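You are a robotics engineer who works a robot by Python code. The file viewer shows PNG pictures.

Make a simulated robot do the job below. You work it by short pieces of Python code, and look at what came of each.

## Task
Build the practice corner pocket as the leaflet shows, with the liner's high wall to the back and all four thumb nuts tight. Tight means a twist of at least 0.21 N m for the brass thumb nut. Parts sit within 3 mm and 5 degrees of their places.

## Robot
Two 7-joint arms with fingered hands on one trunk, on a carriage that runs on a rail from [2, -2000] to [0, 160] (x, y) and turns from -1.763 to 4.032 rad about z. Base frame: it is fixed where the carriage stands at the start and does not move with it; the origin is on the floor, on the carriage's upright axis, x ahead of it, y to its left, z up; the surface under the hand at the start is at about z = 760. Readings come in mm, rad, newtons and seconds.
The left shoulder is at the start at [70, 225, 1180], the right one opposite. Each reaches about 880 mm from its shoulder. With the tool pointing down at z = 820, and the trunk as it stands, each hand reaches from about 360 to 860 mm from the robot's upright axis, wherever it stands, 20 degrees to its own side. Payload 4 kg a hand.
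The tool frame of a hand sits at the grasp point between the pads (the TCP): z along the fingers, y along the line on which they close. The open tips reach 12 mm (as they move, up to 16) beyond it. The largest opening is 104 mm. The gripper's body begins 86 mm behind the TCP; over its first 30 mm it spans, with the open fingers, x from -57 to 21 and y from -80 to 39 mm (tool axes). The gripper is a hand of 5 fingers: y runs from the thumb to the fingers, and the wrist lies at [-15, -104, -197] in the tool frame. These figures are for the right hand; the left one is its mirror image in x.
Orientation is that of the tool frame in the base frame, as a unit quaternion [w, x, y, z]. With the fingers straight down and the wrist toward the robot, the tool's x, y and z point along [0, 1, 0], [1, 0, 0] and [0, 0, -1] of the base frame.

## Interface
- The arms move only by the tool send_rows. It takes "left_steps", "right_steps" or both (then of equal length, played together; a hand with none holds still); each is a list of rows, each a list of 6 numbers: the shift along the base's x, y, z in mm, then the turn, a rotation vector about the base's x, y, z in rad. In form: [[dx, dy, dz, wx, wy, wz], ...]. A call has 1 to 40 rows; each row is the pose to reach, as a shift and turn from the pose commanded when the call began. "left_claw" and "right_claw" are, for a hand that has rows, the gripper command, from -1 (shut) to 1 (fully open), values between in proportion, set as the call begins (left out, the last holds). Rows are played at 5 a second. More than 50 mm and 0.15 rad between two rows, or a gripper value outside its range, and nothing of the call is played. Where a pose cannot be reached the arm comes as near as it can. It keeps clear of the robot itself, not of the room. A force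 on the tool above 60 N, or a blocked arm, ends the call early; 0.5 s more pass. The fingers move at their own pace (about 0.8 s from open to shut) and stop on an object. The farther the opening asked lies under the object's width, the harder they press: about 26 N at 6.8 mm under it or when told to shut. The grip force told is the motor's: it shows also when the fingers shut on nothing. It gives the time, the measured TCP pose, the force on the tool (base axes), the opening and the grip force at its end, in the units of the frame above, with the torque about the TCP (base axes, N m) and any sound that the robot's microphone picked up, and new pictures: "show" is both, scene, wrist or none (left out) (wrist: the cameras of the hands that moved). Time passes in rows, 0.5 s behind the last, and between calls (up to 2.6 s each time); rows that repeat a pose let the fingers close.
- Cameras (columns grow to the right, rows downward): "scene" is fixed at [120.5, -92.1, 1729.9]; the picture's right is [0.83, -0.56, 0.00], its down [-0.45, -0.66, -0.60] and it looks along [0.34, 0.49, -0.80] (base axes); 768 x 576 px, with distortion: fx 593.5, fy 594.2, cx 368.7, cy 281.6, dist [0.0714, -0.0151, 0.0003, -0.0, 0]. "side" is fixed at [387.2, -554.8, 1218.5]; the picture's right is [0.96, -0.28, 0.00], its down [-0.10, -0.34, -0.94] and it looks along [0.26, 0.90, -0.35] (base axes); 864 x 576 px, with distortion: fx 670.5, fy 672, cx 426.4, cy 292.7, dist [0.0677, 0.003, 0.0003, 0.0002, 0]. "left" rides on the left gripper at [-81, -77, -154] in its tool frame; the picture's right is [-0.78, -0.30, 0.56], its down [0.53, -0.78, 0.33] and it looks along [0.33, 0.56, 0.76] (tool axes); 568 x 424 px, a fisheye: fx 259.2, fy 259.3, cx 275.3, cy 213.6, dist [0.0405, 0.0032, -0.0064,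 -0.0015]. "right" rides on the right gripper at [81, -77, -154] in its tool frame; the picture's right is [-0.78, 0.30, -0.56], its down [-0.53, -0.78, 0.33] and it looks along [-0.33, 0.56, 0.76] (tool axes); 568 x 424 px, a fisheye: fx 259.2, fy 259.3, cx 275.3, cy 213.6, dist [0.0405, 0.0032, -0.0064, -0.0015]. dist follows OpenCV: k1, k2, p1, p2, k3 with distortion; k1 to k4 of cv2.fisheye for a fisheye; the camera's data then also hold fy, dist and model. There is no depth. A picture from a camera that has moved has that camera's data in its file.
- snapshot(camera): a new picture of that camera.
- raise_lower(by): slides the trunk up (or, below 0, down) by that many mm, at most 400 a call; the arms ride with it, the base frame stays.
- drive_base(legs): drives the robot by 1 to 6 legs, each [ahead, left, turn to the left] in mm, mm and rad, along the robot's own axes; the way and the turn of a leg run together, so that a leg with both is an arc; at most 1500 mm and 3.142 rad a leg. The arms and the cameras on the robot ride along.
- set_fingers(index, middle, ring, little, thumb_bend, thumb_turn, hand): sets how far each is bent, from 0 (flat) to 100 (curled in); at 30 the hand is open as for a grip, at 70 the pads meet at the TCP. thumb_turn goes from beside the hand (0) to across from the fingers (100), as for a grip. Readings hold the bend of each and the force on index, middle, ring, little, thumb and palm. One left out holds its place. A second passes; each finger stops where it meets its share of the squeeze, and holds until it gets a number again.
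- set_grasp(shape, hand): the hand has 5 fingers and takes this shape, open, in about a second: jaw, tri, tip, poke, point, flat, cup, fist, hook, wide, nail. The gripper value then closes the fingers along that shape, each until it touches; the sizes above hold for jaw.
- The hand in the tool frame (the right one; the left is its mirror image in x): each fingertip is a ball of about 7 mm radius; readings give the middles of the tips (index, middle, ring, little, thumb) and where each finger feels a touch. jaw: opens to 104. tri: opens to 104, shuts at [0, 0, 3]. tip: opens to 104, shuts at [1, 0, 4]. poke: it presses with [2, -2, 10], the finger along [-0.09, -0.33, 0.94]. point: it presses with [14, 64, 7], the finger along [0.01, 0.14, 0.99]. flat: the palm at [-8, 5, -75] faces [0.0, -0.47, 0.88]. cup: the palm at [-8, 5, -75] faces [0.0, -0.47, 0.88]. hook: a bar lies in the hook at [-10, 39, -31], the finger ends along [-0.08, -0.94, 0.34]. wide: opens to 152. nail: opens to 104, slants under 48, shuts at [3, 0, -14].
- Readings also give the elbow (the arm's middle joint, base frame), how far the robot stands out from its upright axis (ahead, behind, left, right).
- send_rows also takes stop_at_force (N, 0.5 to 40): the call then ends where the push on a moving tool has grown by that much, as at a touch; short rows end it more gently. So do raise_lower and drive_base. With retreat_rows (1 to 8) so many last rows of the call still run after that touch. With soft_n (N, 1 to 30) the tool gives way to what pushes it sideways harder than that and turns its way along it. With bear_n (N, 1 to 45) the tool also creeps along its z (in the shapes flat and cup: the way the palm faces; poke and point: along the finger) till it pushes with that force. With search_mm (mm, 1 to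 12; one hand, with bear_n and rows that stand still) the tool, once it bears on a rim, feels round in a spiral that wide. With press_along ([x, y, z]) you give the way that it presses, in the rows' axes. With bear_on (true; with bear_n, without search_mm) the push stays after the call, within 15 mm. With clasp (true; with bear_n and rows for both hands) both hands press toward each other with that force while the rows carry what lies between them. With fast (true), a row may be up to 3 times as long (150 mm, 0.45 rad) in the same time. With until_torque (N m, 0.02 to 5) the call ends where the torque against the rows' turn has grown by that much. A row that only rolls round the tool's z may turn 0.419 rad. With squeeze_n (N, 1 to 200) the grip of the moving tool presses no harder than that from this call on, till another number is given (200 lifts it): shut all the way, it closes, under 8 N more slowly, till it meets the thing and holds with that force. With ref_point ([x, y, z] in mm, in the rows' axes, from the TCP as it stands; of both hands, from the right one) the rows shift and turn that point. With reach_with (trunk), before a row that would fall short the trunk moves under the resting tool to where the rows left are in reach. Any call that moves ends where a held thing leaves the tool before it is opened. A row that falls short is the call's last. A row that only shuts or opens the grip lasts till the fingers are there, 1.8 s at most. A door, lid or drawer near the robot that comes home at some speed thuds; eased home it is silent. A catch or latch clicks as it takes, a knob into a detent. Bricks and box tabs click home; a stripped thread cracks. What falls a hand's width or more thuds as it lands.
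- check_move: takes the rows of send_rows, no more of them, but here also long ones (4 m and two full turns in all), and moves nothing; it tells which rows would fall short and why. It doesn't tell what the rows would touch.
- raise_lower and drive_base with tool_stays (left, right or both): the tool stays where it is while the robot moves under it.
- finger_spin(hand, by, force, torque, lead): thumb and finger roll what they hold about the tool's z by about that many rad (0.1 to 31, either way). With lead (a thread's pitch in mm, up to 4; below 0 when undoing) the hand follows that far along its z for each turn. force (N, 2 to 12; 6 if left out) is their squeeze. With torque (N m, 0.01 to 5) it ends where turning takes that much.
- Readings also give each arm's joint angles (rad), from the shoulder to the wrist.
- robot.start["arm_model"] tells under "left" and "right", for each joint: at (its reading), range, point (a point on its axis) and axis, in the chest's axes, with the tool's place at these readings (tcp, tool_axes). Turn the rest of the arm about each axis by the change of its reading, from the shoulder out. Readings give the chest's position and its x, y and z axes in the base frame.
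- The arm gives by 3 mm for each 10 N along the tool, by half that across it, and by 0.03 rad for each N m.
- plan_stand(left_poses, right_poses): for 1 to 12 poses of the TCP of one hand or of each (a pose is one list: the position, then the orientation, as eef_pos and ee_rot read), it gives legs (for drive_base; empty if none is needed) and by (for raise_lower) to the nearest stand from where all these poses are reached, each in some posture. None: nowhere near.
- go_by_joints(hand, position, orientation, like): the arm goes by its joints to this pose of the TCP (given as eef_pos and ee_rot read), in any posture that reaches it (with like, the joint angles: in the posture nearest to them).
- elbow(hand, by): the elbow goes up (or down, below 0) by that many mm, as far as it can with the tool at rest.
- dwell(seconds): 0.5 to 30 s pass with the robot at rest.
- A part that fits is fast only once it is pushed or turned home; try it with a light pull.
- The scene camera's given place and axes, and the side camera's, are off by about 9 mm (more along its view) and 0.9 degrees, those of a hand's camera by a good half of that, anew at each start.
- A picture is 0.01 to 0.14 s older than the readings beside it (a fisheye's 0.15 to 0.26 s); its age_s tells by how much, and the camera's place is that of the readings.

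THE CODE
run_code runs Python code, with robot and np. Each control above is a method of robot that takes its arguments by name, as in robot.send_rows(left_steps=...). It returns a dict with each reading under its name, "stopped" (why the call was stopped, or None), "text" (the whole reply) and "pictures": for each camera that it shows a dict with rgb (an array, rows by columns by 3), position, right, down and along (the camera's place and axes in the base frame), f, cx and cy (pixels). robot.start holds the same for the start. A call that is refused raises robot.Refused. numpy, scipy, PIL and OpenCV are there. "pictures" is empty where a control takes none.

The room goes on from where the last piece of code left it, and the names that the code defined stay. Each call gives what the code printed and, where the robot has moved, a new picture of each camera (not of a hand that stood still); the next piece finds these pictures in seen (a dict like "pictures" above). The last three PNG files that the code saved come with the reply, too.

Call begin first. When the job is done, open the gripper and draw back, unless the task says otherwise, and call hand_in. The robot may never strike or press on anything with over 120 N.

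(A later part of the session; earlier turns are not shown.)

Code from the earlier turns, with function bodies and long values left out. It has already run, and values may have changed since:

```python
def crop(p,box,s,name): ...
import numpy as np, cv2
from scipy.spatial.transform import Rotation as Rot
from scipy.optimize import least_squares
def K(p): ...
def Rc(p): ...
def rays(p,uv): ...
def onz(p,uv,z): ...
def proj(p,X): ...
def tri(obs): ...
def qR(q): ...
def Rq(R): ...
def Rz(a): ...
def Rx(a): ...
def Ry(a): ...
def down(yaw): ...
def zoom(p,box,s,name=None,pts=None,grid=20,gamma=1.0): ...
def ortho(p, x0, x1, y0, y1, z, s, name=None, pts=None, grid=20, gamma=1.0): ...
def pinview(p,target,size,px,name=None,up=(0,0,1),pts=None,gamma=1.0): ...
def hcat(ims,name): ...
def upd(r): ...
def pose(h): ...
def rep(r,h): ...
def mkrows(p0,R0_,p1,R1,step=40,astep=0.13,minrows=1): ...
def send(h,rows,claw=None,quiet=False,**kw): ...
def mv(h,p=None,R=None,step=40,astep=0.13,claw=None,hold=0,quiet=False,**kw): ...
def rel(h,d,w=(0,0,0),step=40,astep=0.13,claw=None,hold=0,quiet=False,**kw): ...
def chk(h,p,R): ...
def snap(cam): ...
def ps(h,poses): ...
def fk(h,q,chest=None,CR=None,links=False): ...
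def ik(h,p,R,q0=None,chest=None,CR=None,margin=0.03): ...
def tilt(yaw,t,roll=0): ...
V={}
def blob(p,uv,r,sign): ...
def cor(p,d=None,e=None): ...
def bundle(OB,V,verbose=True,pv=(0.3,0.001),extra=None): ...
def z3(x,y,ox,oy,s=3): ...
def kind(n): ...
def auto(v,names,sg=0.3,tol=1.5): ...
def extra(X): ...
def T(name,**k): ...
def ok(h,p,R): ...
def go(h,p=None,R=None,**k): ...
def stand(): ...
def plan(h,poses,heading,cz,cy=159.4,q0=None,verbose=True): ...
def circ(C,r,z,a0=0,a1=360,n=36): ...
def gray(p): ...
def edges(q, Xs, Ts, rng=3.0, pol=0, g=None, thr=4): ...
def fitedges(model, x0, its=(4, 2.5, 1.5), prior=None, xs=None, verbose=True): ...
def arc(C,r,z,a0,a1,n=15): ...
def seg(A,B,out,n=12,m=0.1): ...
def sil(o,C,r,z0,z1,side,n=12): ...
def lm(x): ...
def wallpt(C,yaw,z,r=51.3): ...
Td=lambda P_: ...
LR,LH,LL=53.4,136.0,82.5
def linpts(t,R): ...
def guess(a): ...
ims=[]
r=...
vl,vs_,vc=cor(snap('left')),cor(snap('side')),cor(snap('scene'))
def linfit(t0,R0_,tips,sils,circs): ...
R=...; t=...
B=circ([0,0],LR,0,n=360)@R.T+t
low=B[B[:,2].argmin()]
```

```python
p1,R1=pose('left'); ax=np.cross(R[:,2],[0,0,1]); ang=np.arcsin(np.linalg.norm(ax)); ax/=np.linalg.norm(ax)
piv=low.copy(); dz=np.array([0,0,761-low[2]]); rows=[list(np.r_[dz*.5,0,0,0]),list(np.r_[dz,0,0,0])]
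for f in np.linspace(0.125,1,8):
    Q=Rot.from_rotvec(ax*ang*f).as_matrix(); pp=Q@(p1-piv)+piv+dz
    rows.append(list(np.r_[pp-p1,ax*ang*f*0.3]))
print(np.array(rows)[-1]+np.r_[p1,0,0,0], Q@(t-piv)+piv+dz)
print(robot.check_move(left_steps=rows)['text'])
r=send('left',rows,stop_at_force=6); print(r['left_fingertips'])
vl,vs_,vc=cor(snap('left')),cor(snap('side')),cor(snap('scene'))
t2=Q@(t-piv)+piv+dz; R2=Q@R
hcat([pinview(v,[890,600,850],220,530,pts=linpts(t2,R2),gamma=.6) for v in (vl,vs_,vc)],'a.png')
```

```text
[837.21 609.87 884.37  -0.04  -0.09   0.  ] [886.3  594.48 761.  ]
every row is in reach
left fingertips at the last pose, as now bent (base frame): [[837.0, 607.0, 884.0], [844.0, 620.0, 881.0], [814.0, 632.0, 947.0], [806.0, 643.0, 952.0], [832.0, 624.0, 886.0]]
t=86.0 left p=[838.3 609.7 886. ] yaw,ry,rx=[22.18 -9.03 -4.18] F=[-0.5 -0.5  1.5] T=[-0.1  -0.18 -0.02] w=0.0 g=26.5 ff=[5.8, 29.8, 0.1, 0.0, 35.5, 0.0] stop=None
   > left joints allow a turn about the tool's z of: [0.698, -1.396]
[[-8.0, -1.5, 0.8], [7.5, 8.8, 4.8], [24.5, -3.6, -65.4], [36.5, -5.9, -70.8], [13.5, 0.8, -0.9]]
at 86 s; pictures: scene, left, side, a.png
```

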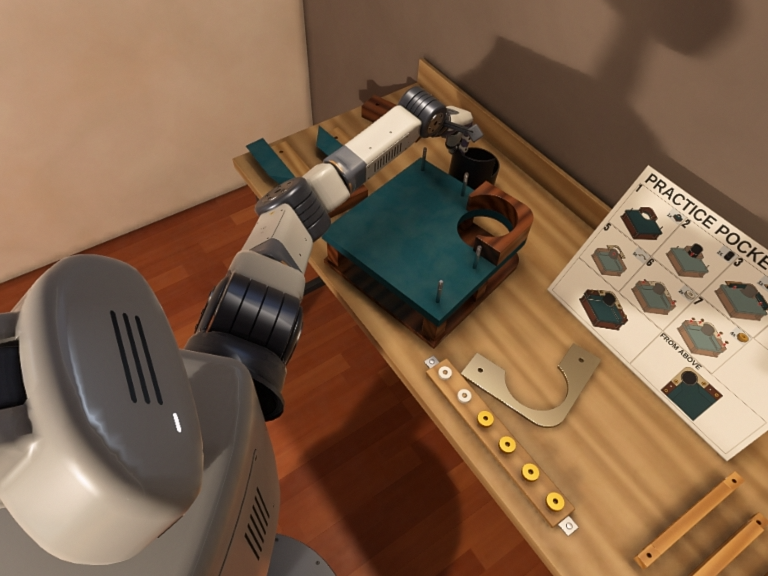

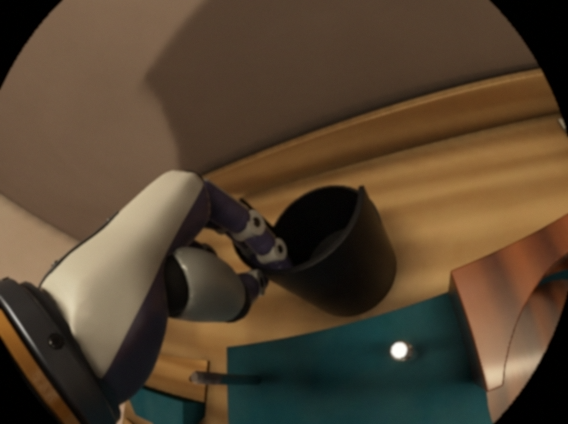

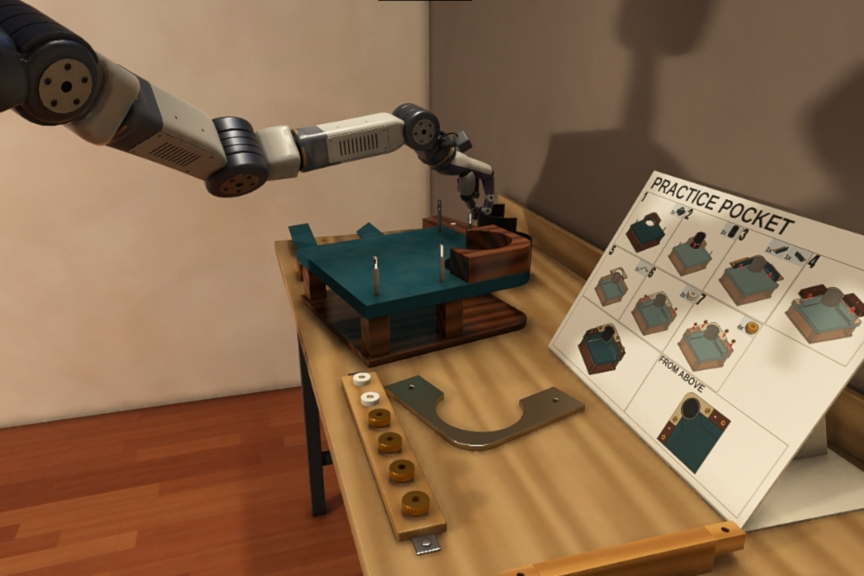

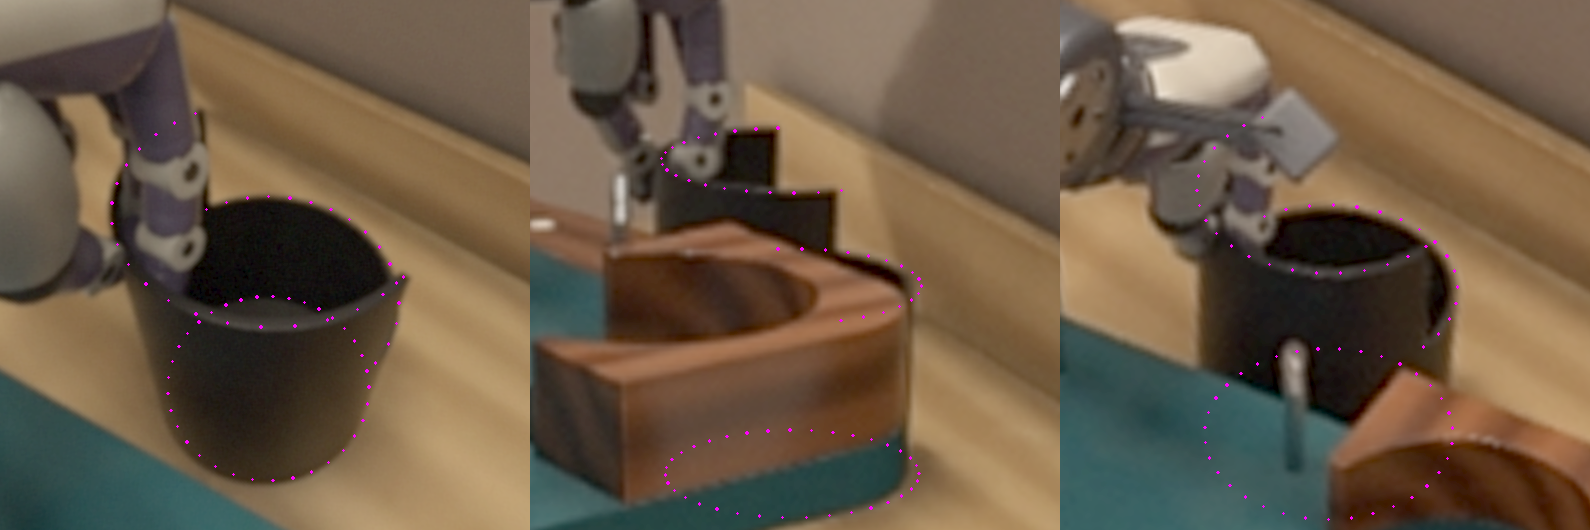

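```python
p1,R1=pose('left'); C=np.array([885.5,594.3,p1[2]])
rows=[[-8*f,0,0.5*f,0,0,np.radians(-30*f)] for f in np.linspace(0.1,1,10)]
r=send('left',rows,ref_point=list(map(float,C-p1)),stop_at_force=6); print(r['left_fingertips'])
r=send('left',[[0]*6]*4,claw=-0.45); print(r['left_fingertips'])
r=rel('left',[0,0,50],step=10,stop_at_force=5)
vl,vs_,vc=cor(snap('left')),cor(snap('side')),cor(snap('scene'))
t2=np.array([877.5,594.3,760.5]); R2=Rz(141)
hcat([pinview(v,[880,595,850],220,530,pts=linpts(t2,R2),gamma=.6) for v in (vl,vs_,vc)],'a.png')
```

```text
t=90.5 left p=[842.6 629.9 887.2] yaw,ry,rx=[-7.88 -9.01 -4.35] F=[ 1.2 -0.3  0.7] T=[-0.1  -0.09  0.02] w=0.0 g=26.2 ff=[6.7, 28.8, 0.0, 0.0, 34.9, 0.0] stop=None
   > left joints allow a turn about the tool's z of: [0.0, -1.571]
[[-8.0, -1.5, 0.8], [7.5, 8.8, 4.8], [24.5, -3.6, -65.4], [36.5, -5.9, -70.8], [12.8, -0.4, -1.4]]
t=92.4 left p=[842.5 629.8 887.3] yaw,ry,rx=[-7.81 -8.83 -4.2 ] F=[-0.2 -0.2 -0.1] T=[0.01 0.   0.02] w=27.3 g=0.0 ff=[0.1, 0.1, 0.1, 0.1, 0.0, 0.0] stop=None
   > left joints allow a turn about the tool's z of: [0.0, -1.571]
[[-9.0, 21.3, 3.5], [7.9, 21.5, 4.4], [24.6, -6.6, -54.9], [35.7, -8.1, -62.0], [2.0, -22.9, 2.6]]
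t=94.9 left p=[843.9 632.3 935.8] yaw,ry,rx=[-7.81 -8.83 -4.2 ] F=[0.4 0.8 0. ] T=[ 0.01  0.03 -0.01] w=27.8 g=0.0 ff=[0.0, 0.1, 0.1, 0.0, 0.0, 0.0] stop=None
   > left joints allow a turn about the tool's z of: [0.0, -1.745]
at 95 s; pictures: scene, left, side, a.png
```

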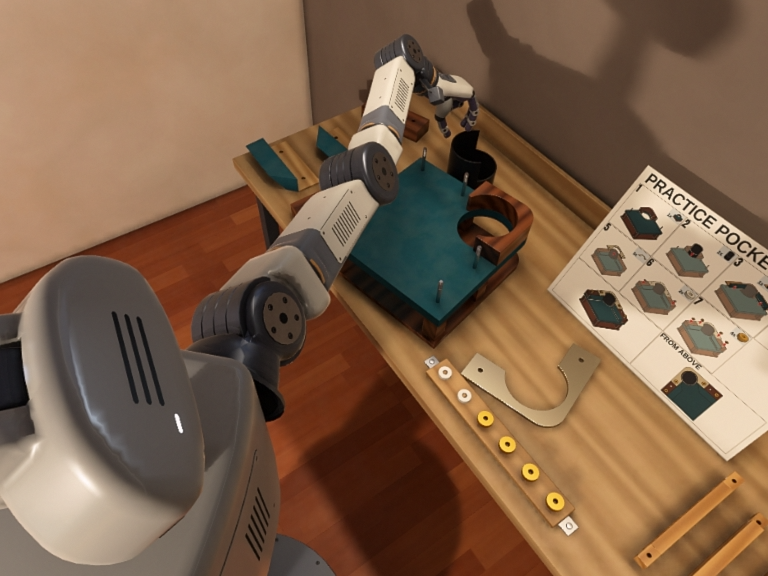

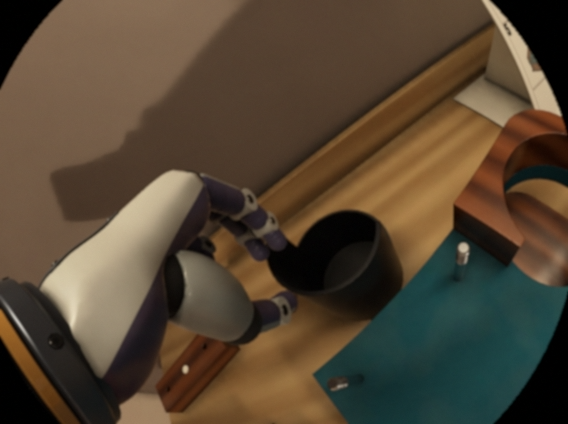

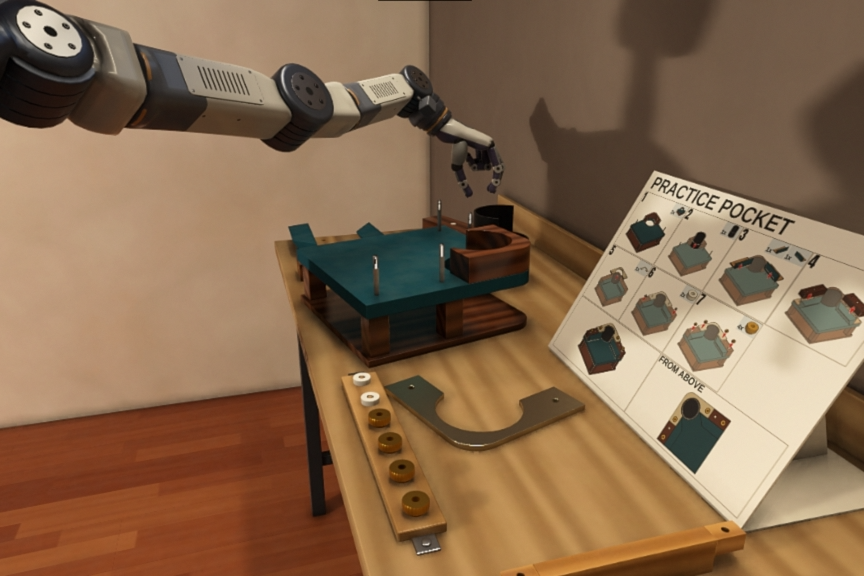

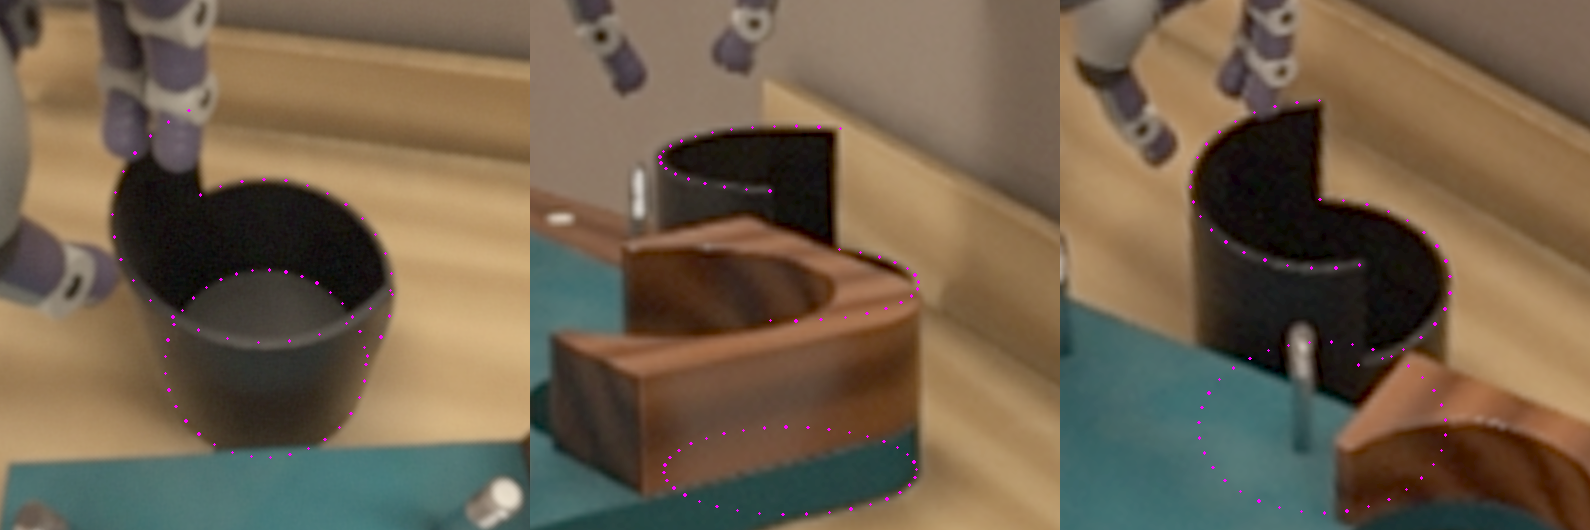

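```python
LC=np.array([876.5,594.2,896.5]); wd=141
def u2(a): return np.array([np.cos(np.radians(a)),np.sin(np.radians(a)),0])
go('left',[835,610,975],tilt(15,3))
r=upd(robot.set_grasp(shape='wide',hand='left'))
gp=LC+13*u2(wd); 
r=go('left',[gp[0],gp[1],945],tilt(wd-90,0),claw=0.72,squeeze_n=12,hold=2); print(r['left_bend'],r['left_fingertips'],r['left_joint angles'])
print(ok('left',[gp[0],gp[1],884],tilt(wd-90,0)))
```

```text
t=96.3 left p=[833.9 608.5 974.7] yaw,ry,rx=[15.11 -3.12  0.08] F=[ 0.6 -0.7  0.1] T=[-0.02  0.02 -0.01] w=27.8 g=0.1 ff=[0.0, 0.0, 0.1, 0.0, 0.0, 0.1] stop=None
   > left joints allow a turn about the tool's z of: [0.698, -1.396]
t=98.8 left p=[867.2 602.7 945.1] yaw,ry,rx=[51.1   0.15  0.07] F=[-0.2  0.2 -0.6] T=[-0.01  0.    0.  ] w=129.7 g=0.0 ff=[0.0, 0.0, 0.1, 0.0, 0.0, 0.0] stop=None
   > left joints allow a turn about the tool's z of: [0.873, -0.349]
[22.0, 23.0, 21.0, 15.0, 0.0, 100.0] [[-6.3, 72.0, -5.1], [11.0, 71.4, -4.7], [27.5, 72.8, -7.7], [43.3, 67.6, -27.6], [0.2, -73.2, -6.0]] [0.857, 1.009, 0.953, 0.628, -0.543, -1.213, 0.38]
True
at 99 s; pictures: scene, left, side
```

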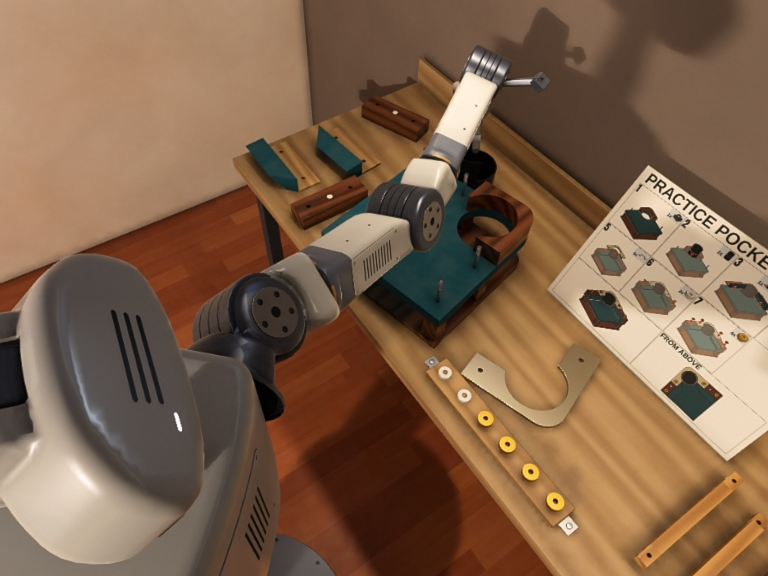

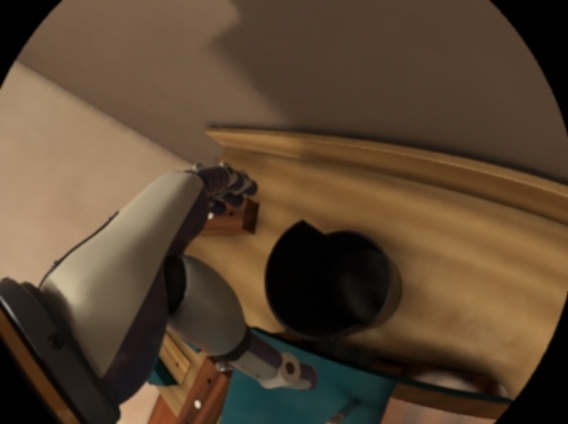

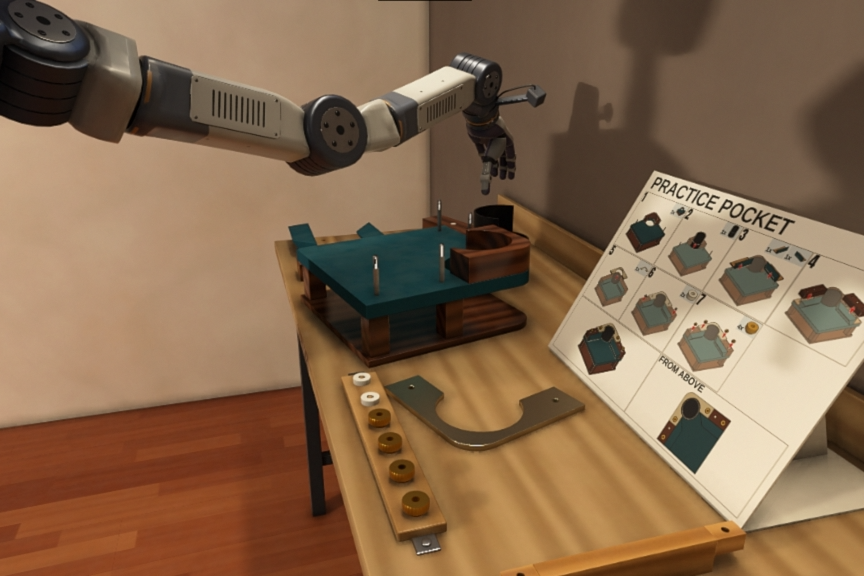

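```python
def sf(h,**k):
    r=upd(robot.set_fingers(hand=h,**k)); rep(r,h); print('   bend',r[h+'_bend'],'tips',r[h+'_fingertips']); return r
r=sf('left',index=25,middle=25,thumb_bend=22)
r=send('left',[[0]*6]*2,claw=0.72)
go('left',[gp[0],gp[1],912],tilt(wd-90,0))
r=go('left',[gp[0],gp[1],880],tilt(wd-90,0),step=8,stop_at_force=4,hold=1)
print(r['left_fingertips'])
```

```text
t=100.1 left p=[867.2 602.7 944.9] yaw,ry,rx=[51.1   0.25  0.03] F=[0.4 0.7 0.3] T=[ 0.02  0.   -0.01] w=111.1 g=0.0 ff=[0.1, 0.1, 0.1, 0.0, 0.0, 0.0] stop=None
   bend [27.0, 26.0, 21.0, 14.0, 20.0, 100.0] tips [[-7.7, 63.2, 0.4], [11.5, 65.7, 3.5], [27.5, 72.8, -7.7], [42.3, 67.6, -27.8], [17.2, -61.0, -1.8]]
t=100.9 left p=[867.2 602.7 944.9] yaw,ry,rx=[51.1   0.25  0.03] F=[-0.3  0.1  0.3] T=[ 0.   -0.03  0.02] w=130.0 g=0.0 ff=[0.0, 0.0, 0.0, 0.0, 0.1, 0.1] stop=None
   > left joints allow a turn about the tool's z of: [0.873, -0.349]
t=101.7 left p=[866.5 603.6 912.5] yaw,ry,rx=[50.95 -0.03  0.25] F=[-0.3 -0.2 -0.3] T=[0.02 0.02 0.  ] w=130.1 g=0.1 ff=[0.0, 0.0, 0.0, 0.0, 0.0, 0.0] stop=None
   > left joints allow a turn about the tool's z of: [0.873, -0.349]
t=103.5 left p=[866.8 601.4 878.9] yaw,ry,rx=[50.99 -0.01 -0.36] F=[ 0.3  0.1 -0.5] T=[-0.01 -0.01  0.  ] w=130.1 g=0.1 ff=[0.0, 0.0, 0.1, 0.0, 0.0, 0.0] stop=None
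   > left joints allow a turn about the tool's z of: [0.873, -0.175]
[[-6.4, 71.8, -6.0], [11.2, 73.2, -3.7], [27.5, 72.8, -7.7], [43.1, 67.0, -27.1], [-0.4, -73.1, -6.2]]
at 103 s; pictures: scene, left, side
```

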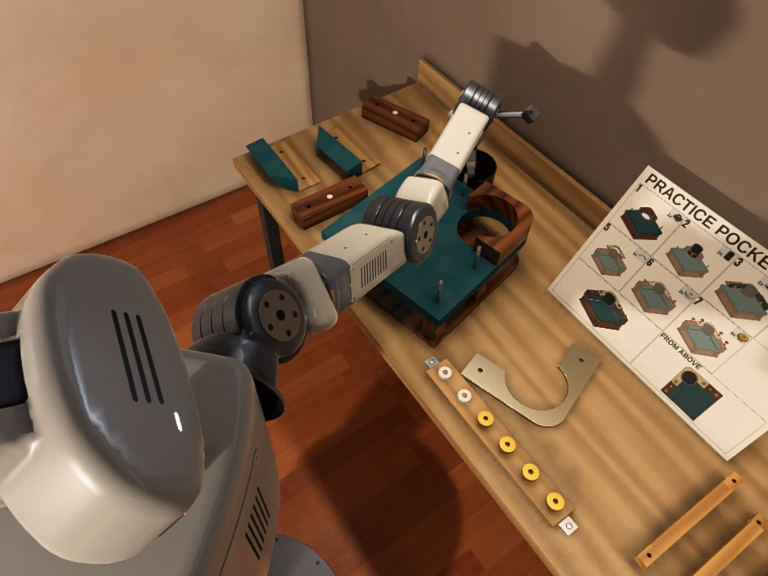

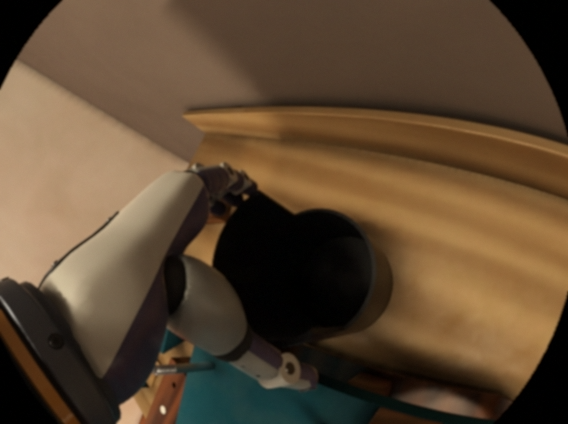

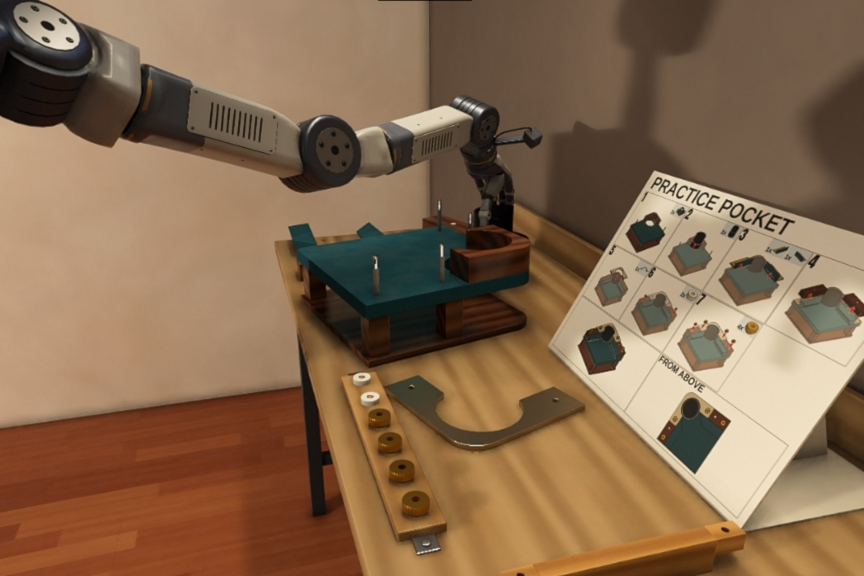

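```python
r=send('left',[[0]*6]*3,claw=0.5)
r=send('left',[[0]*6]*6,claw=0.2,squeeze_n=12); print(r['left_fingertips'])
G=pose('left'); tl=np.array([876.5,594.2,760.5]); Rl=Rz(141)
def held(h,G,t,R):
    p1,R1=pose(h); Q=R1@G[1].T; return Q@(t-G[0])+p1,Q@R
r=rel('left',[0,0,15],step=5,hold=3); print(r['left_fingertips'])
r=upd(robot.dwell(seconds=3)); rep(r,'left'); print(r['left_fingertips'],r['left_mean force'])
def show3(h,c,size,pts,name='a.png',px=530,gamma=.6):
    vv=[cor(snap(k)) for k in (h,'side','scene')]
    hcat([pinview(v,c,size,px,pts=pts,gamma=gamma) for v in vv],name); return vv
t,R=held('left',G,tl,Rl); vv=show3('left',t+[0,0,80],220,linpts(t,R))
```

```text
t=105.2 left p=[866.7 601.6 879.4] yaw,ry,rx=[50.99 -0.01 -0.36] F=[-0.1  0.8  0.1] T=[ 0.    0.01 -0.03] w=113.3 g=0.1 ff=[0.4, 0.0, 0.0, 0.1, 0.3, 0.0] stop=None
   > left joints allow a turn about the tool's z of: [0.873, -0.175]
t=106.9 left p=[865.5 600.9 880.6] yaw,ry,rx=[50.85  0.14 -0.29] F=[ 0.  -0.9  1.8] T=[-0.09  0.11 -0.03] w=99.9 g=5.4 ff=[6.7, 0.0, 0.1, 0.0, 7.4, 0.1] stop=None
   > left joints allow a turn about the tool's z of: [0.873, -0.175]
[[-6.2, 65.2, -0.1], [11.3, 60.4, 2.6], [27.1, 58.4, 1.2], [42.6, 55.0, -17.8], [-0.3, -60.3, 1.3]]
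t=108.6 left p=[867.1 601.8 893.4] yaw,ry,rx=[50.85  0.03 -0.25] F=[ 0.9  1.  -1.5] T=[ 0.04 -0.01  0.04] w=96.4 g=12.3 ff=[12.2, 2.3, 0.1, 0.0, 14.9, 0.0] stop=None
   > left joints allow a turn about the tool's z of: [0.873, -0.349]
[[-5.7, 60.0, 1.9], [11.7, 53.9, 4.0], [27.0, 49.9, 0.3], [41.8, 48.6, -15.8], [-0.7, -59.7, 1.5]]
t=111.6 left p=[867.  601.9 893.3] yaw,ry,rx=[50.85  0.03 -0.25] F=[ 0.3 -0.9 -0.5] T=[ 0.   -0.04 -0.01] w=102.8 g=12.4 ff=[11.0, 2.5, 0.0, 0.1, 13.6, 0.1] stop=None
[[-5.7, 60.0, 1.9], [11.7, 53.9, 4.0], [27.0, 49.9, 0.3], [41.8, 48.6, -15.8], [-0.7, -59.7, 1.5]] [0.12, -0.02, -1.42]
at 112 s; pictures: scene, left, side, a.png
```

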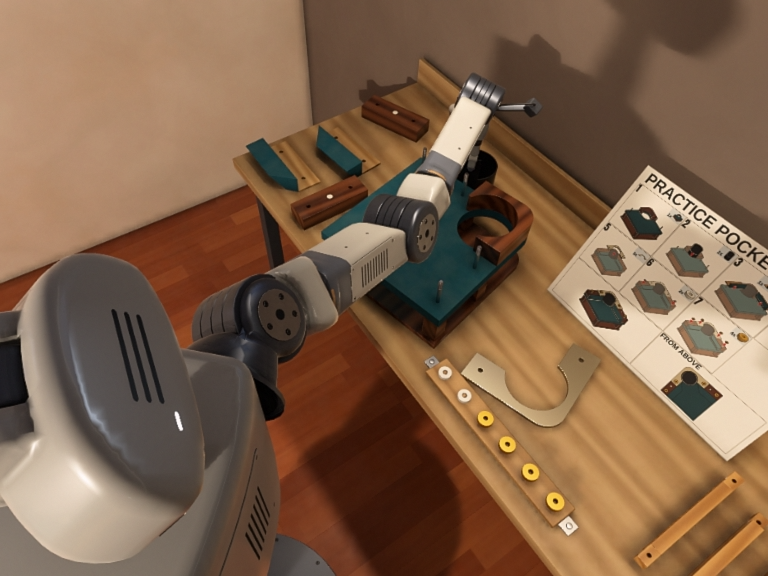

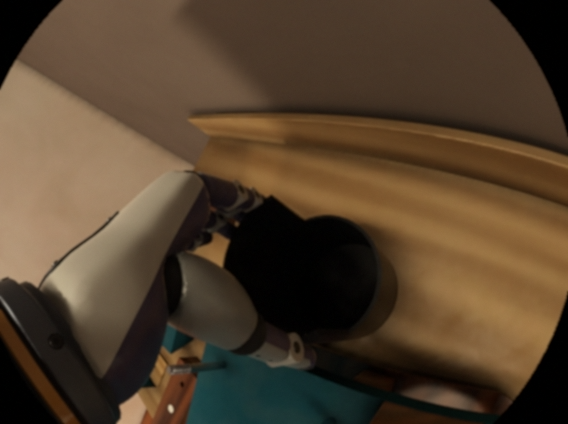

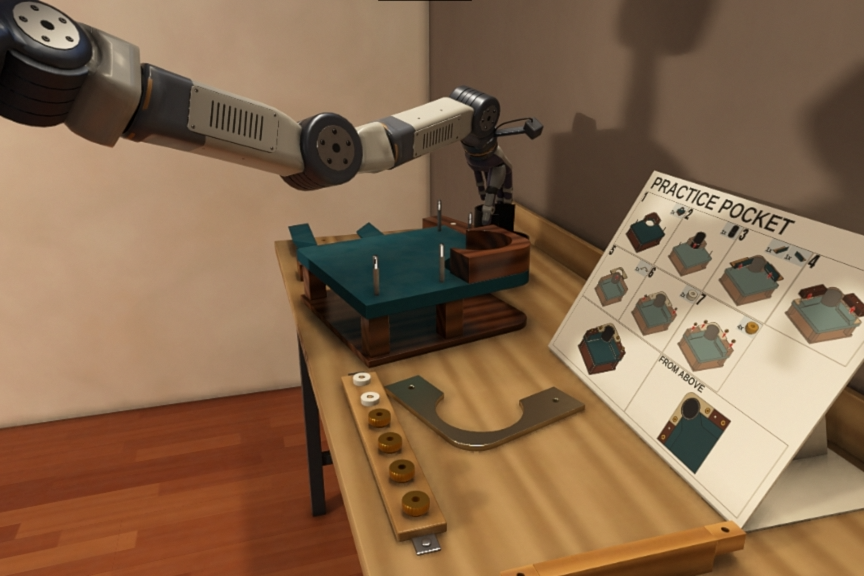

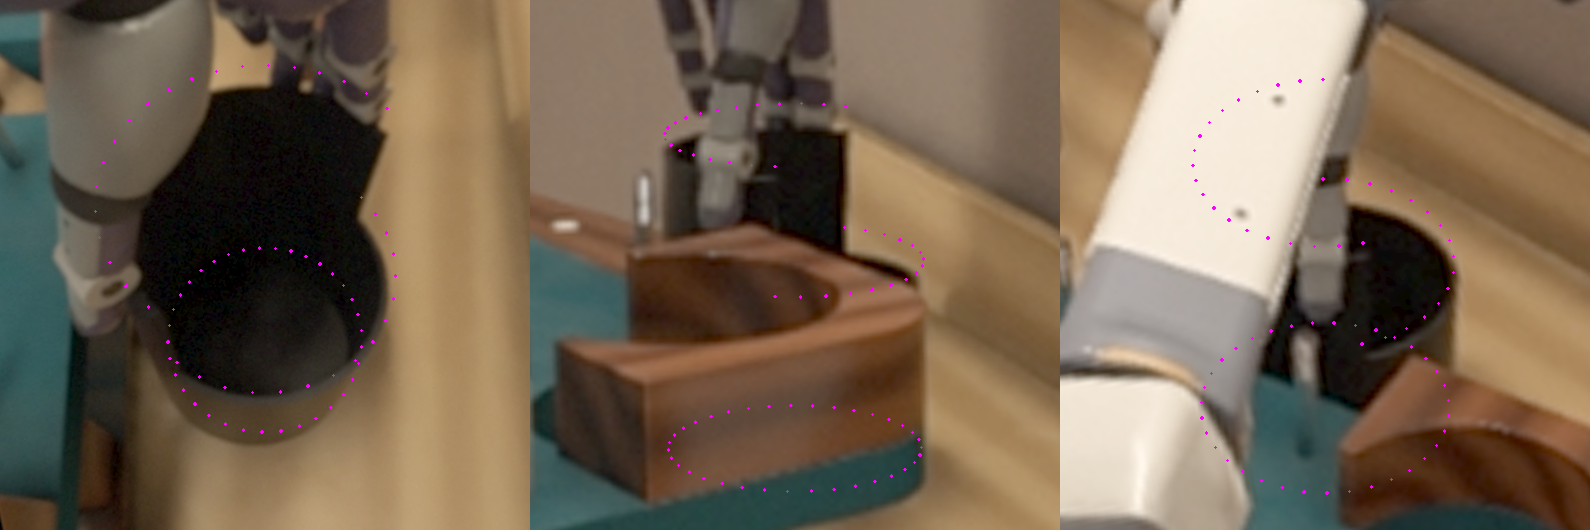

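```python
r=rel('left',[0,0,25],step=8,hold=1); print(r['left_fingertips'])
r=upd(robot.raise_lower(by=70)); rep(r,'left'); print(r['left_fingertips'])
p1,R1=pose('left')
r=go('left',[p1[0],p1[1],1075],R1,step=15,hold=1); print(r['left_fingertips'])
t,R=held('left',G,tl-[0,0,10],Rl); vv=show3('left',t+[0,0,70],220,linpts(t,R))
print(ok('left',[640,470,1075],down(135)))
```

```text
t=112.7 left p=[866.5 602.1 919.6] yaw,ry,rx=[50.85  0.03 -0.25] F=[ 0.2 -0.5 -2.1] T=[ 0.04  0.   -0.01] w=102.9 g=11.9 ff=[11.7, 2.6, 0.0, 0.1, 14.3, 0.0] stop=None
   > left joints allow a turn about the tool's z of: [0.873, -0.349]
[[-5.7, 60.0, 1.9], [11.7, 53.9, 4.0], [27.0, 49.9, 0.3], [41.8, 48.6, -15.8], [-0.7, -59.7, 1.5]]
t=114.1 left p=[867.2 602.2 989. ] yaw,ry,rx=[50.85  0.03 -0.25] F=[-0.2 -0.1 -1.2] T=[ 0.05  0.03 -0.01] w=101.2 g=12.1 ff=[10.7, 2.8, 0.0, 0.0, 13.7, 0.1] stop=None
[[-5.4, 61.2, 1.3], [11.0, 53.7, 5.6], [27.0, 49.9, 0.3], [41.8, 48.6, -15.8], [0.0, -61.2, 1.2]]
t=115.7 left p=[ 866.1  602.2 1075.5] yaw,ry,rx=[50.85  0.03 -0.25] F=[-0.8 -0.1 -2.3] T=[0.03 0.01 0.01] w=104.1 g=12.3 ff=[11.1, 2.8, 0.1, 0.0, 14.3, 0.0] stop=None
   > left joints allow a turn about the tool's z of: [0.873, -0.349]
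[[-6.3, 60.3, 2.3], [11.0, 54.4, 4.0], [27.0, 49.9, 0.3], [41.8, 48.6, -15.8], [1.4, -59.8, 1.7]]
True
at 116 s; pictures: scene, right, left, side, a.png
```

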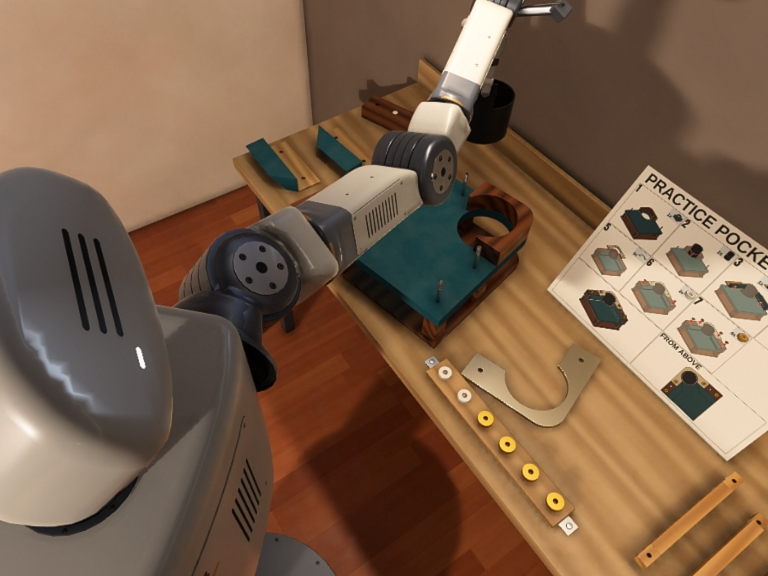

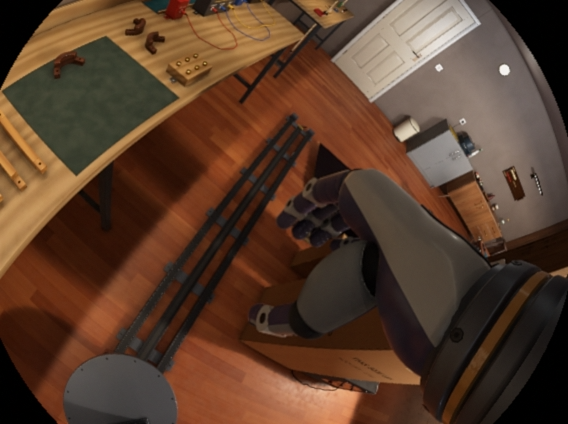

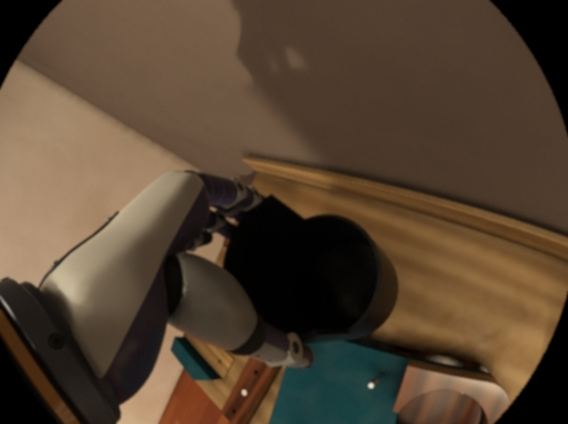

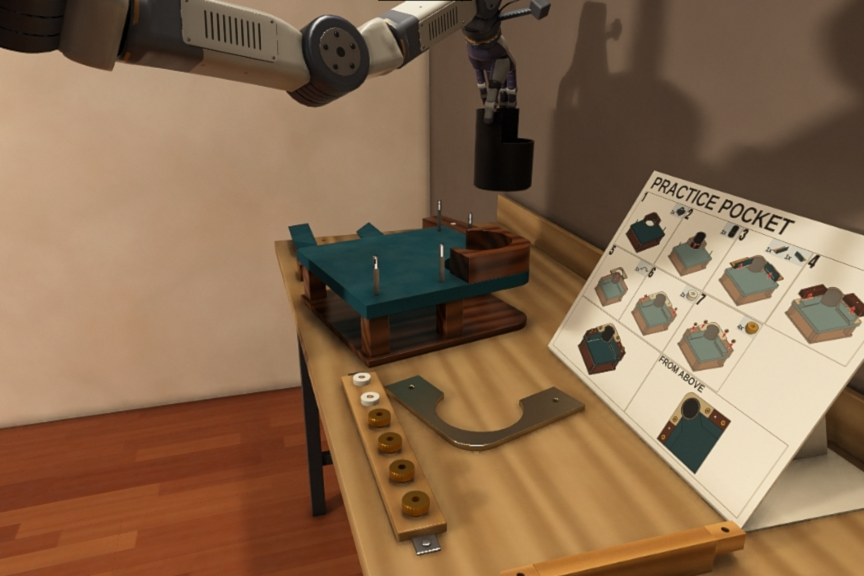

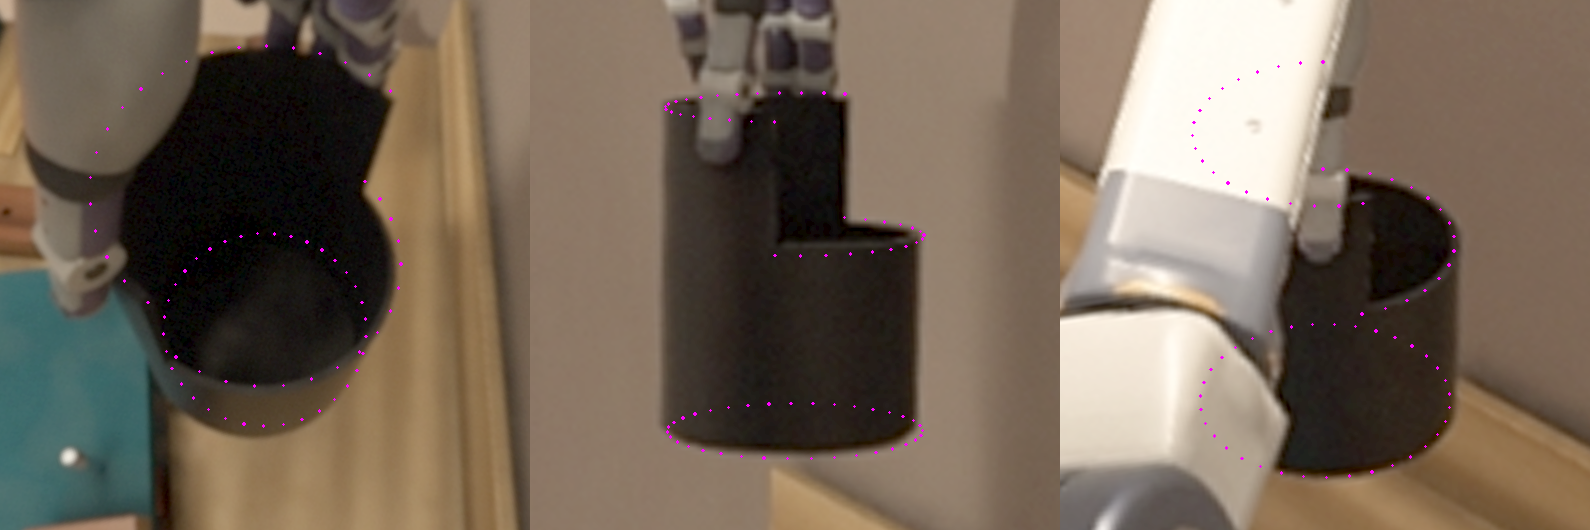

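```python
go('left',[720,545,1075],down(80),step=20,astep=0.08)
r=go('left',[635,480,1040],down(135),step=20,astep=0.08,hold=1); print(r['left_fingertips'],r['left_joint angles'],r['left_elbow'])
go('left',[635,480,1003],down(135),step=12)
r=go('left',[635,480,980],down(135),step=2,stop_at_force=2.5); print(r['left_fingertips'])
t,R=held('left',G,tl-[0,0,10],Rl); print(t); vv=show3('left',t+[0,0,70],220,linpts(t,R))
```

```text
t=117.8 left p=[ 720.8  544.5 1075.4] yaw,ry,rx=[79.79  0.09 -0.24] F=[ 0.1  0.4 -1.5] T=[-0.01 -0.02 -0.01] w=103.1 g=12.3 ff=[10.0, 3.4, 0.0, 0.1, 13.7, 0.0] stop=None
   > left joints allow a turn about the tool's z of: [2.967, -1.396]
t=120.7 left p=[ 634.4  480.2 1040.3] yaw,ry,rx=[135.03  -0.13   0.32] F=[-0.3  0.6 -1.1] T=[-0.04  0.03  0.  ] w=103.1 g=11.9 ff=[9.9, 3.4, 0.0, 0.1, 13.2, 0.0] stop=None
   > left joints allow a turn about the tool's z of: [4.189, -1.745]
[[-5.7, 60.7, 2.3], [11.0, 54.4, 4.0], [27.0, 49.9, 0.3], [41.8, 48.6, -15.8], [1.4, -59.8, 1.7]] [1.182, 0.356, 1.333, 1.52, -1.812, -1.733, 1.225] [509.5, 155.6, 1137.9]
t=122.1 left p=[ 635.   479.9 1000.4] yaw,ry,rx=[135.03  -0.26   0.02] F=[-0.7  0.1 -2.4] T=[ 0.   -0.01 -0.01] w=103.8 g=12.4 ff=[10.7, 3.0, 0.0, 0.1, 14.1, 0.1] stop=None
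   > left joints allow a turn about the tool's z of: [4.014, -1.745]
t=124.0 left p=[635.1 480.2 992.4] yaw,ry,rx=[135.18  -0.26   0.02] F=[-0.1 -0.2 -1.6] T=[ 0.    0.03 -0.03] w=103.5 g=11.8 ff=[9.6, 3.0, 0.0, 0.0, 13.1, 0.1] stop=stopped in row 7 (left hand): the force on the tool changed by as much as was asked; the commanded pose now lies on the row's line, as far along as the tool got
   > left joints allow a turn about the tool's z of: [2.618, -1.745]
   > stopped in row 7 (left hand): the force on the tool changed by as much as was asked; the commanded pose now lies on the row's line, as far along as the tool got
[[-5.0, 61.9, 2.6], [11.2, 53.4, 4.2], [27.0, 49.9, 0.3], [41.8, 48.6, -15.8], [1.0, -59.7, 1.7]]
[641.72 490.62 862.25]
at 124 s; pictures: scene, left, side, a.png
```

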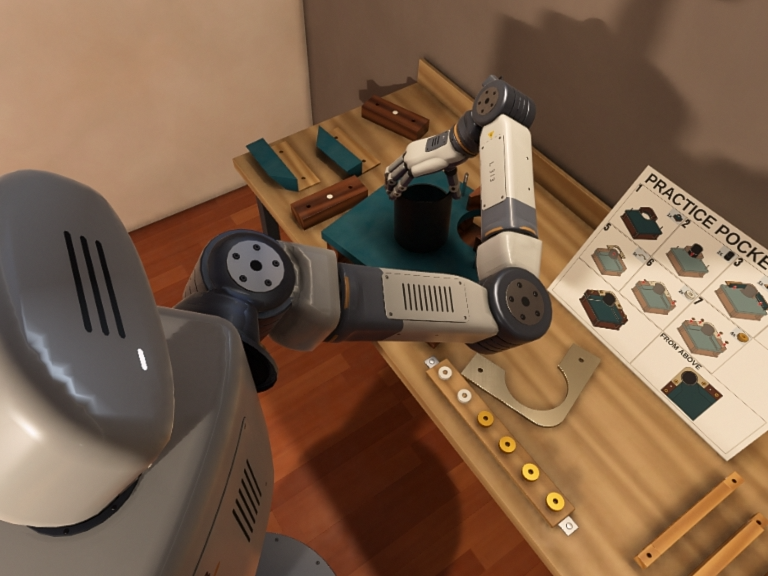

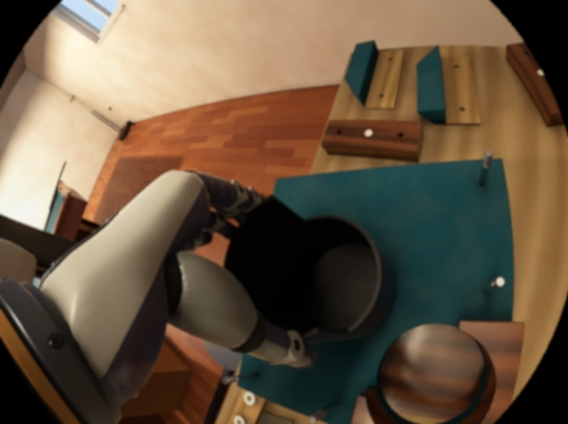

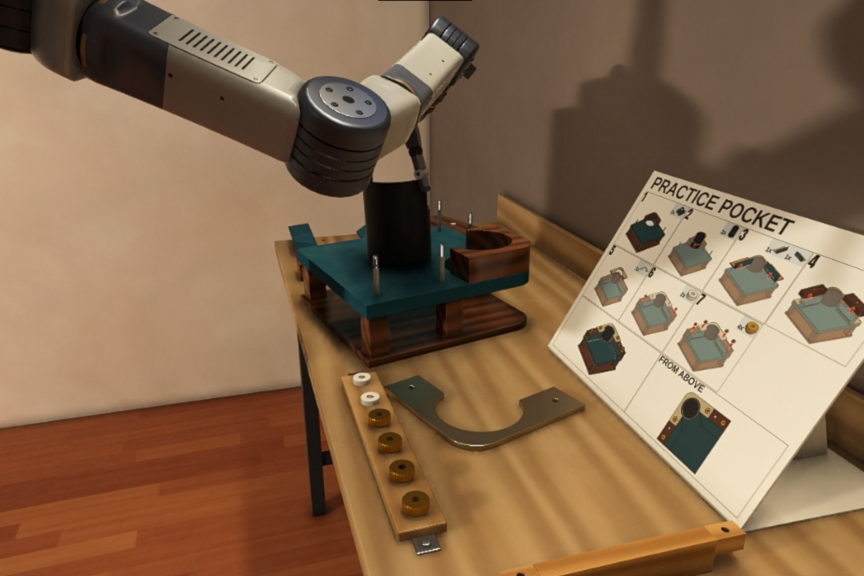

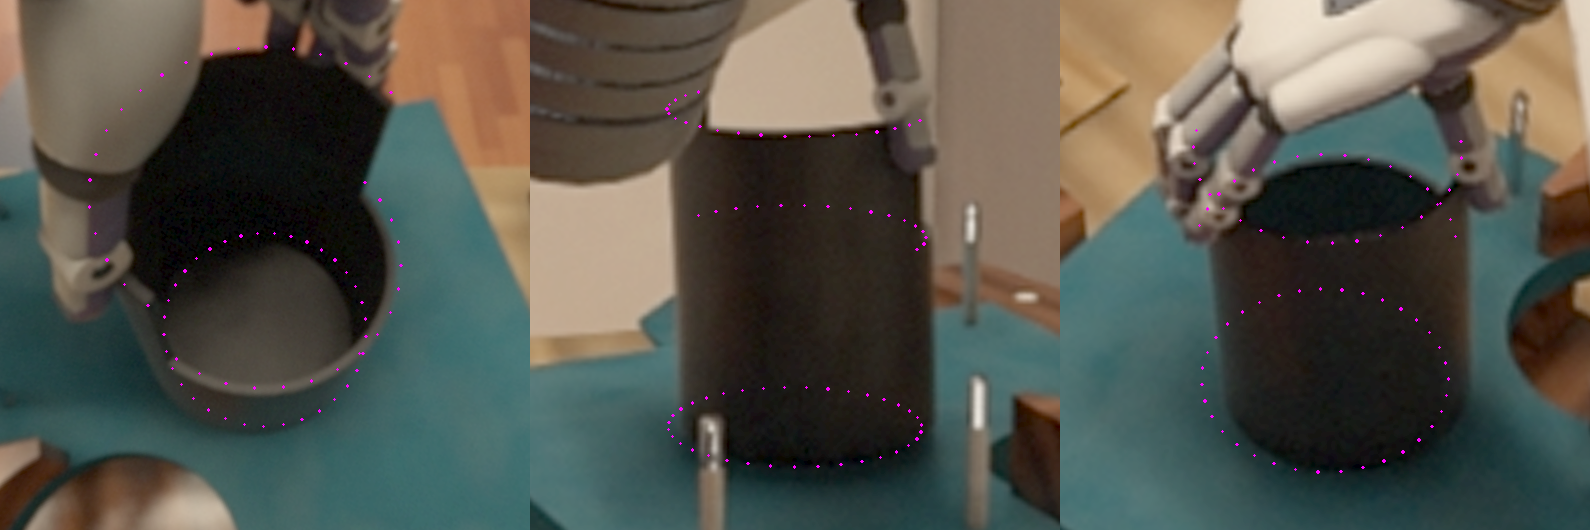

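```python
r=rel('left',[-1.5,2,-3],step=1,stop_at_force=6,hold=1)
r=send('left',[[0]*6]*3,claw=0.45)
r=send('left',[[0]*6]*3,claw=0.8)
r=rel('left',[0,0,70],step=12,hold=2)
V['L13']=snap('left')
t=np.array([644,486,860.]); R=Rz(225); vv=show3('left',t+[0,0,70],220,linpts(t,R))
```

```text
t=125.2 left p=[633.1 483.6 990.7] yaw,ry,rx=[135.18  -0.32  -0.13] F=[ 0.6 -1.6  3.5] T=[ 0.05  0.05 -0.01] w=103.4 g=12.1 ff=[9.9, 2.8, 0.1, 0.0, 13.9, 0.0] stop=None
   > left joints allow a turn about the tool's z of: [2.618, -1.745]
t=127.2 left p=[633.3 483.5 990.9] yaw,ry,rx=[135.18  -0.26   0.02] F=[ 0.2 -0.3  0.7] T=[0.04 0.01 0.01] w=112.0 g=0.2 ff=[0.1, 0.1, 0.0, 0.0, 0.4, 0.1] stop=None
   > left joints allow a turn about the tool's z of: [4.014, -1.745]
t=128.4 left p=[633.1 483.6 991. ] yaw,ry,rx=[135.18  -0.26   0.02] F=[ 0.1 -0.2 -0.6] T=[-0.01 -0.01  0.  ] w=137.9 g=0.0 ff=[0.1, 0.1, 0.1, 0.1, 0.0, 0.0] stop=None
   > left joints allow a turn about the tool's z of: [4.014, -1.745]
t=130.1 left p=[ 632.7  482.9 1059.6] yaw,ry,rx=[135.18  -0.26   0.02] F=[-1.   0.2 -0.2] T=[ 0.01  0.   -0.01] w=137.9 g=0.0 ff=[0.0, 0.1, 0.0, 0.0, 0.1, 0.0] stop=None
   > left joints allow a turn about the tool's z of: [4.189, -1.745]
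at 130 s; pictures: scene, left, side, a.png
```

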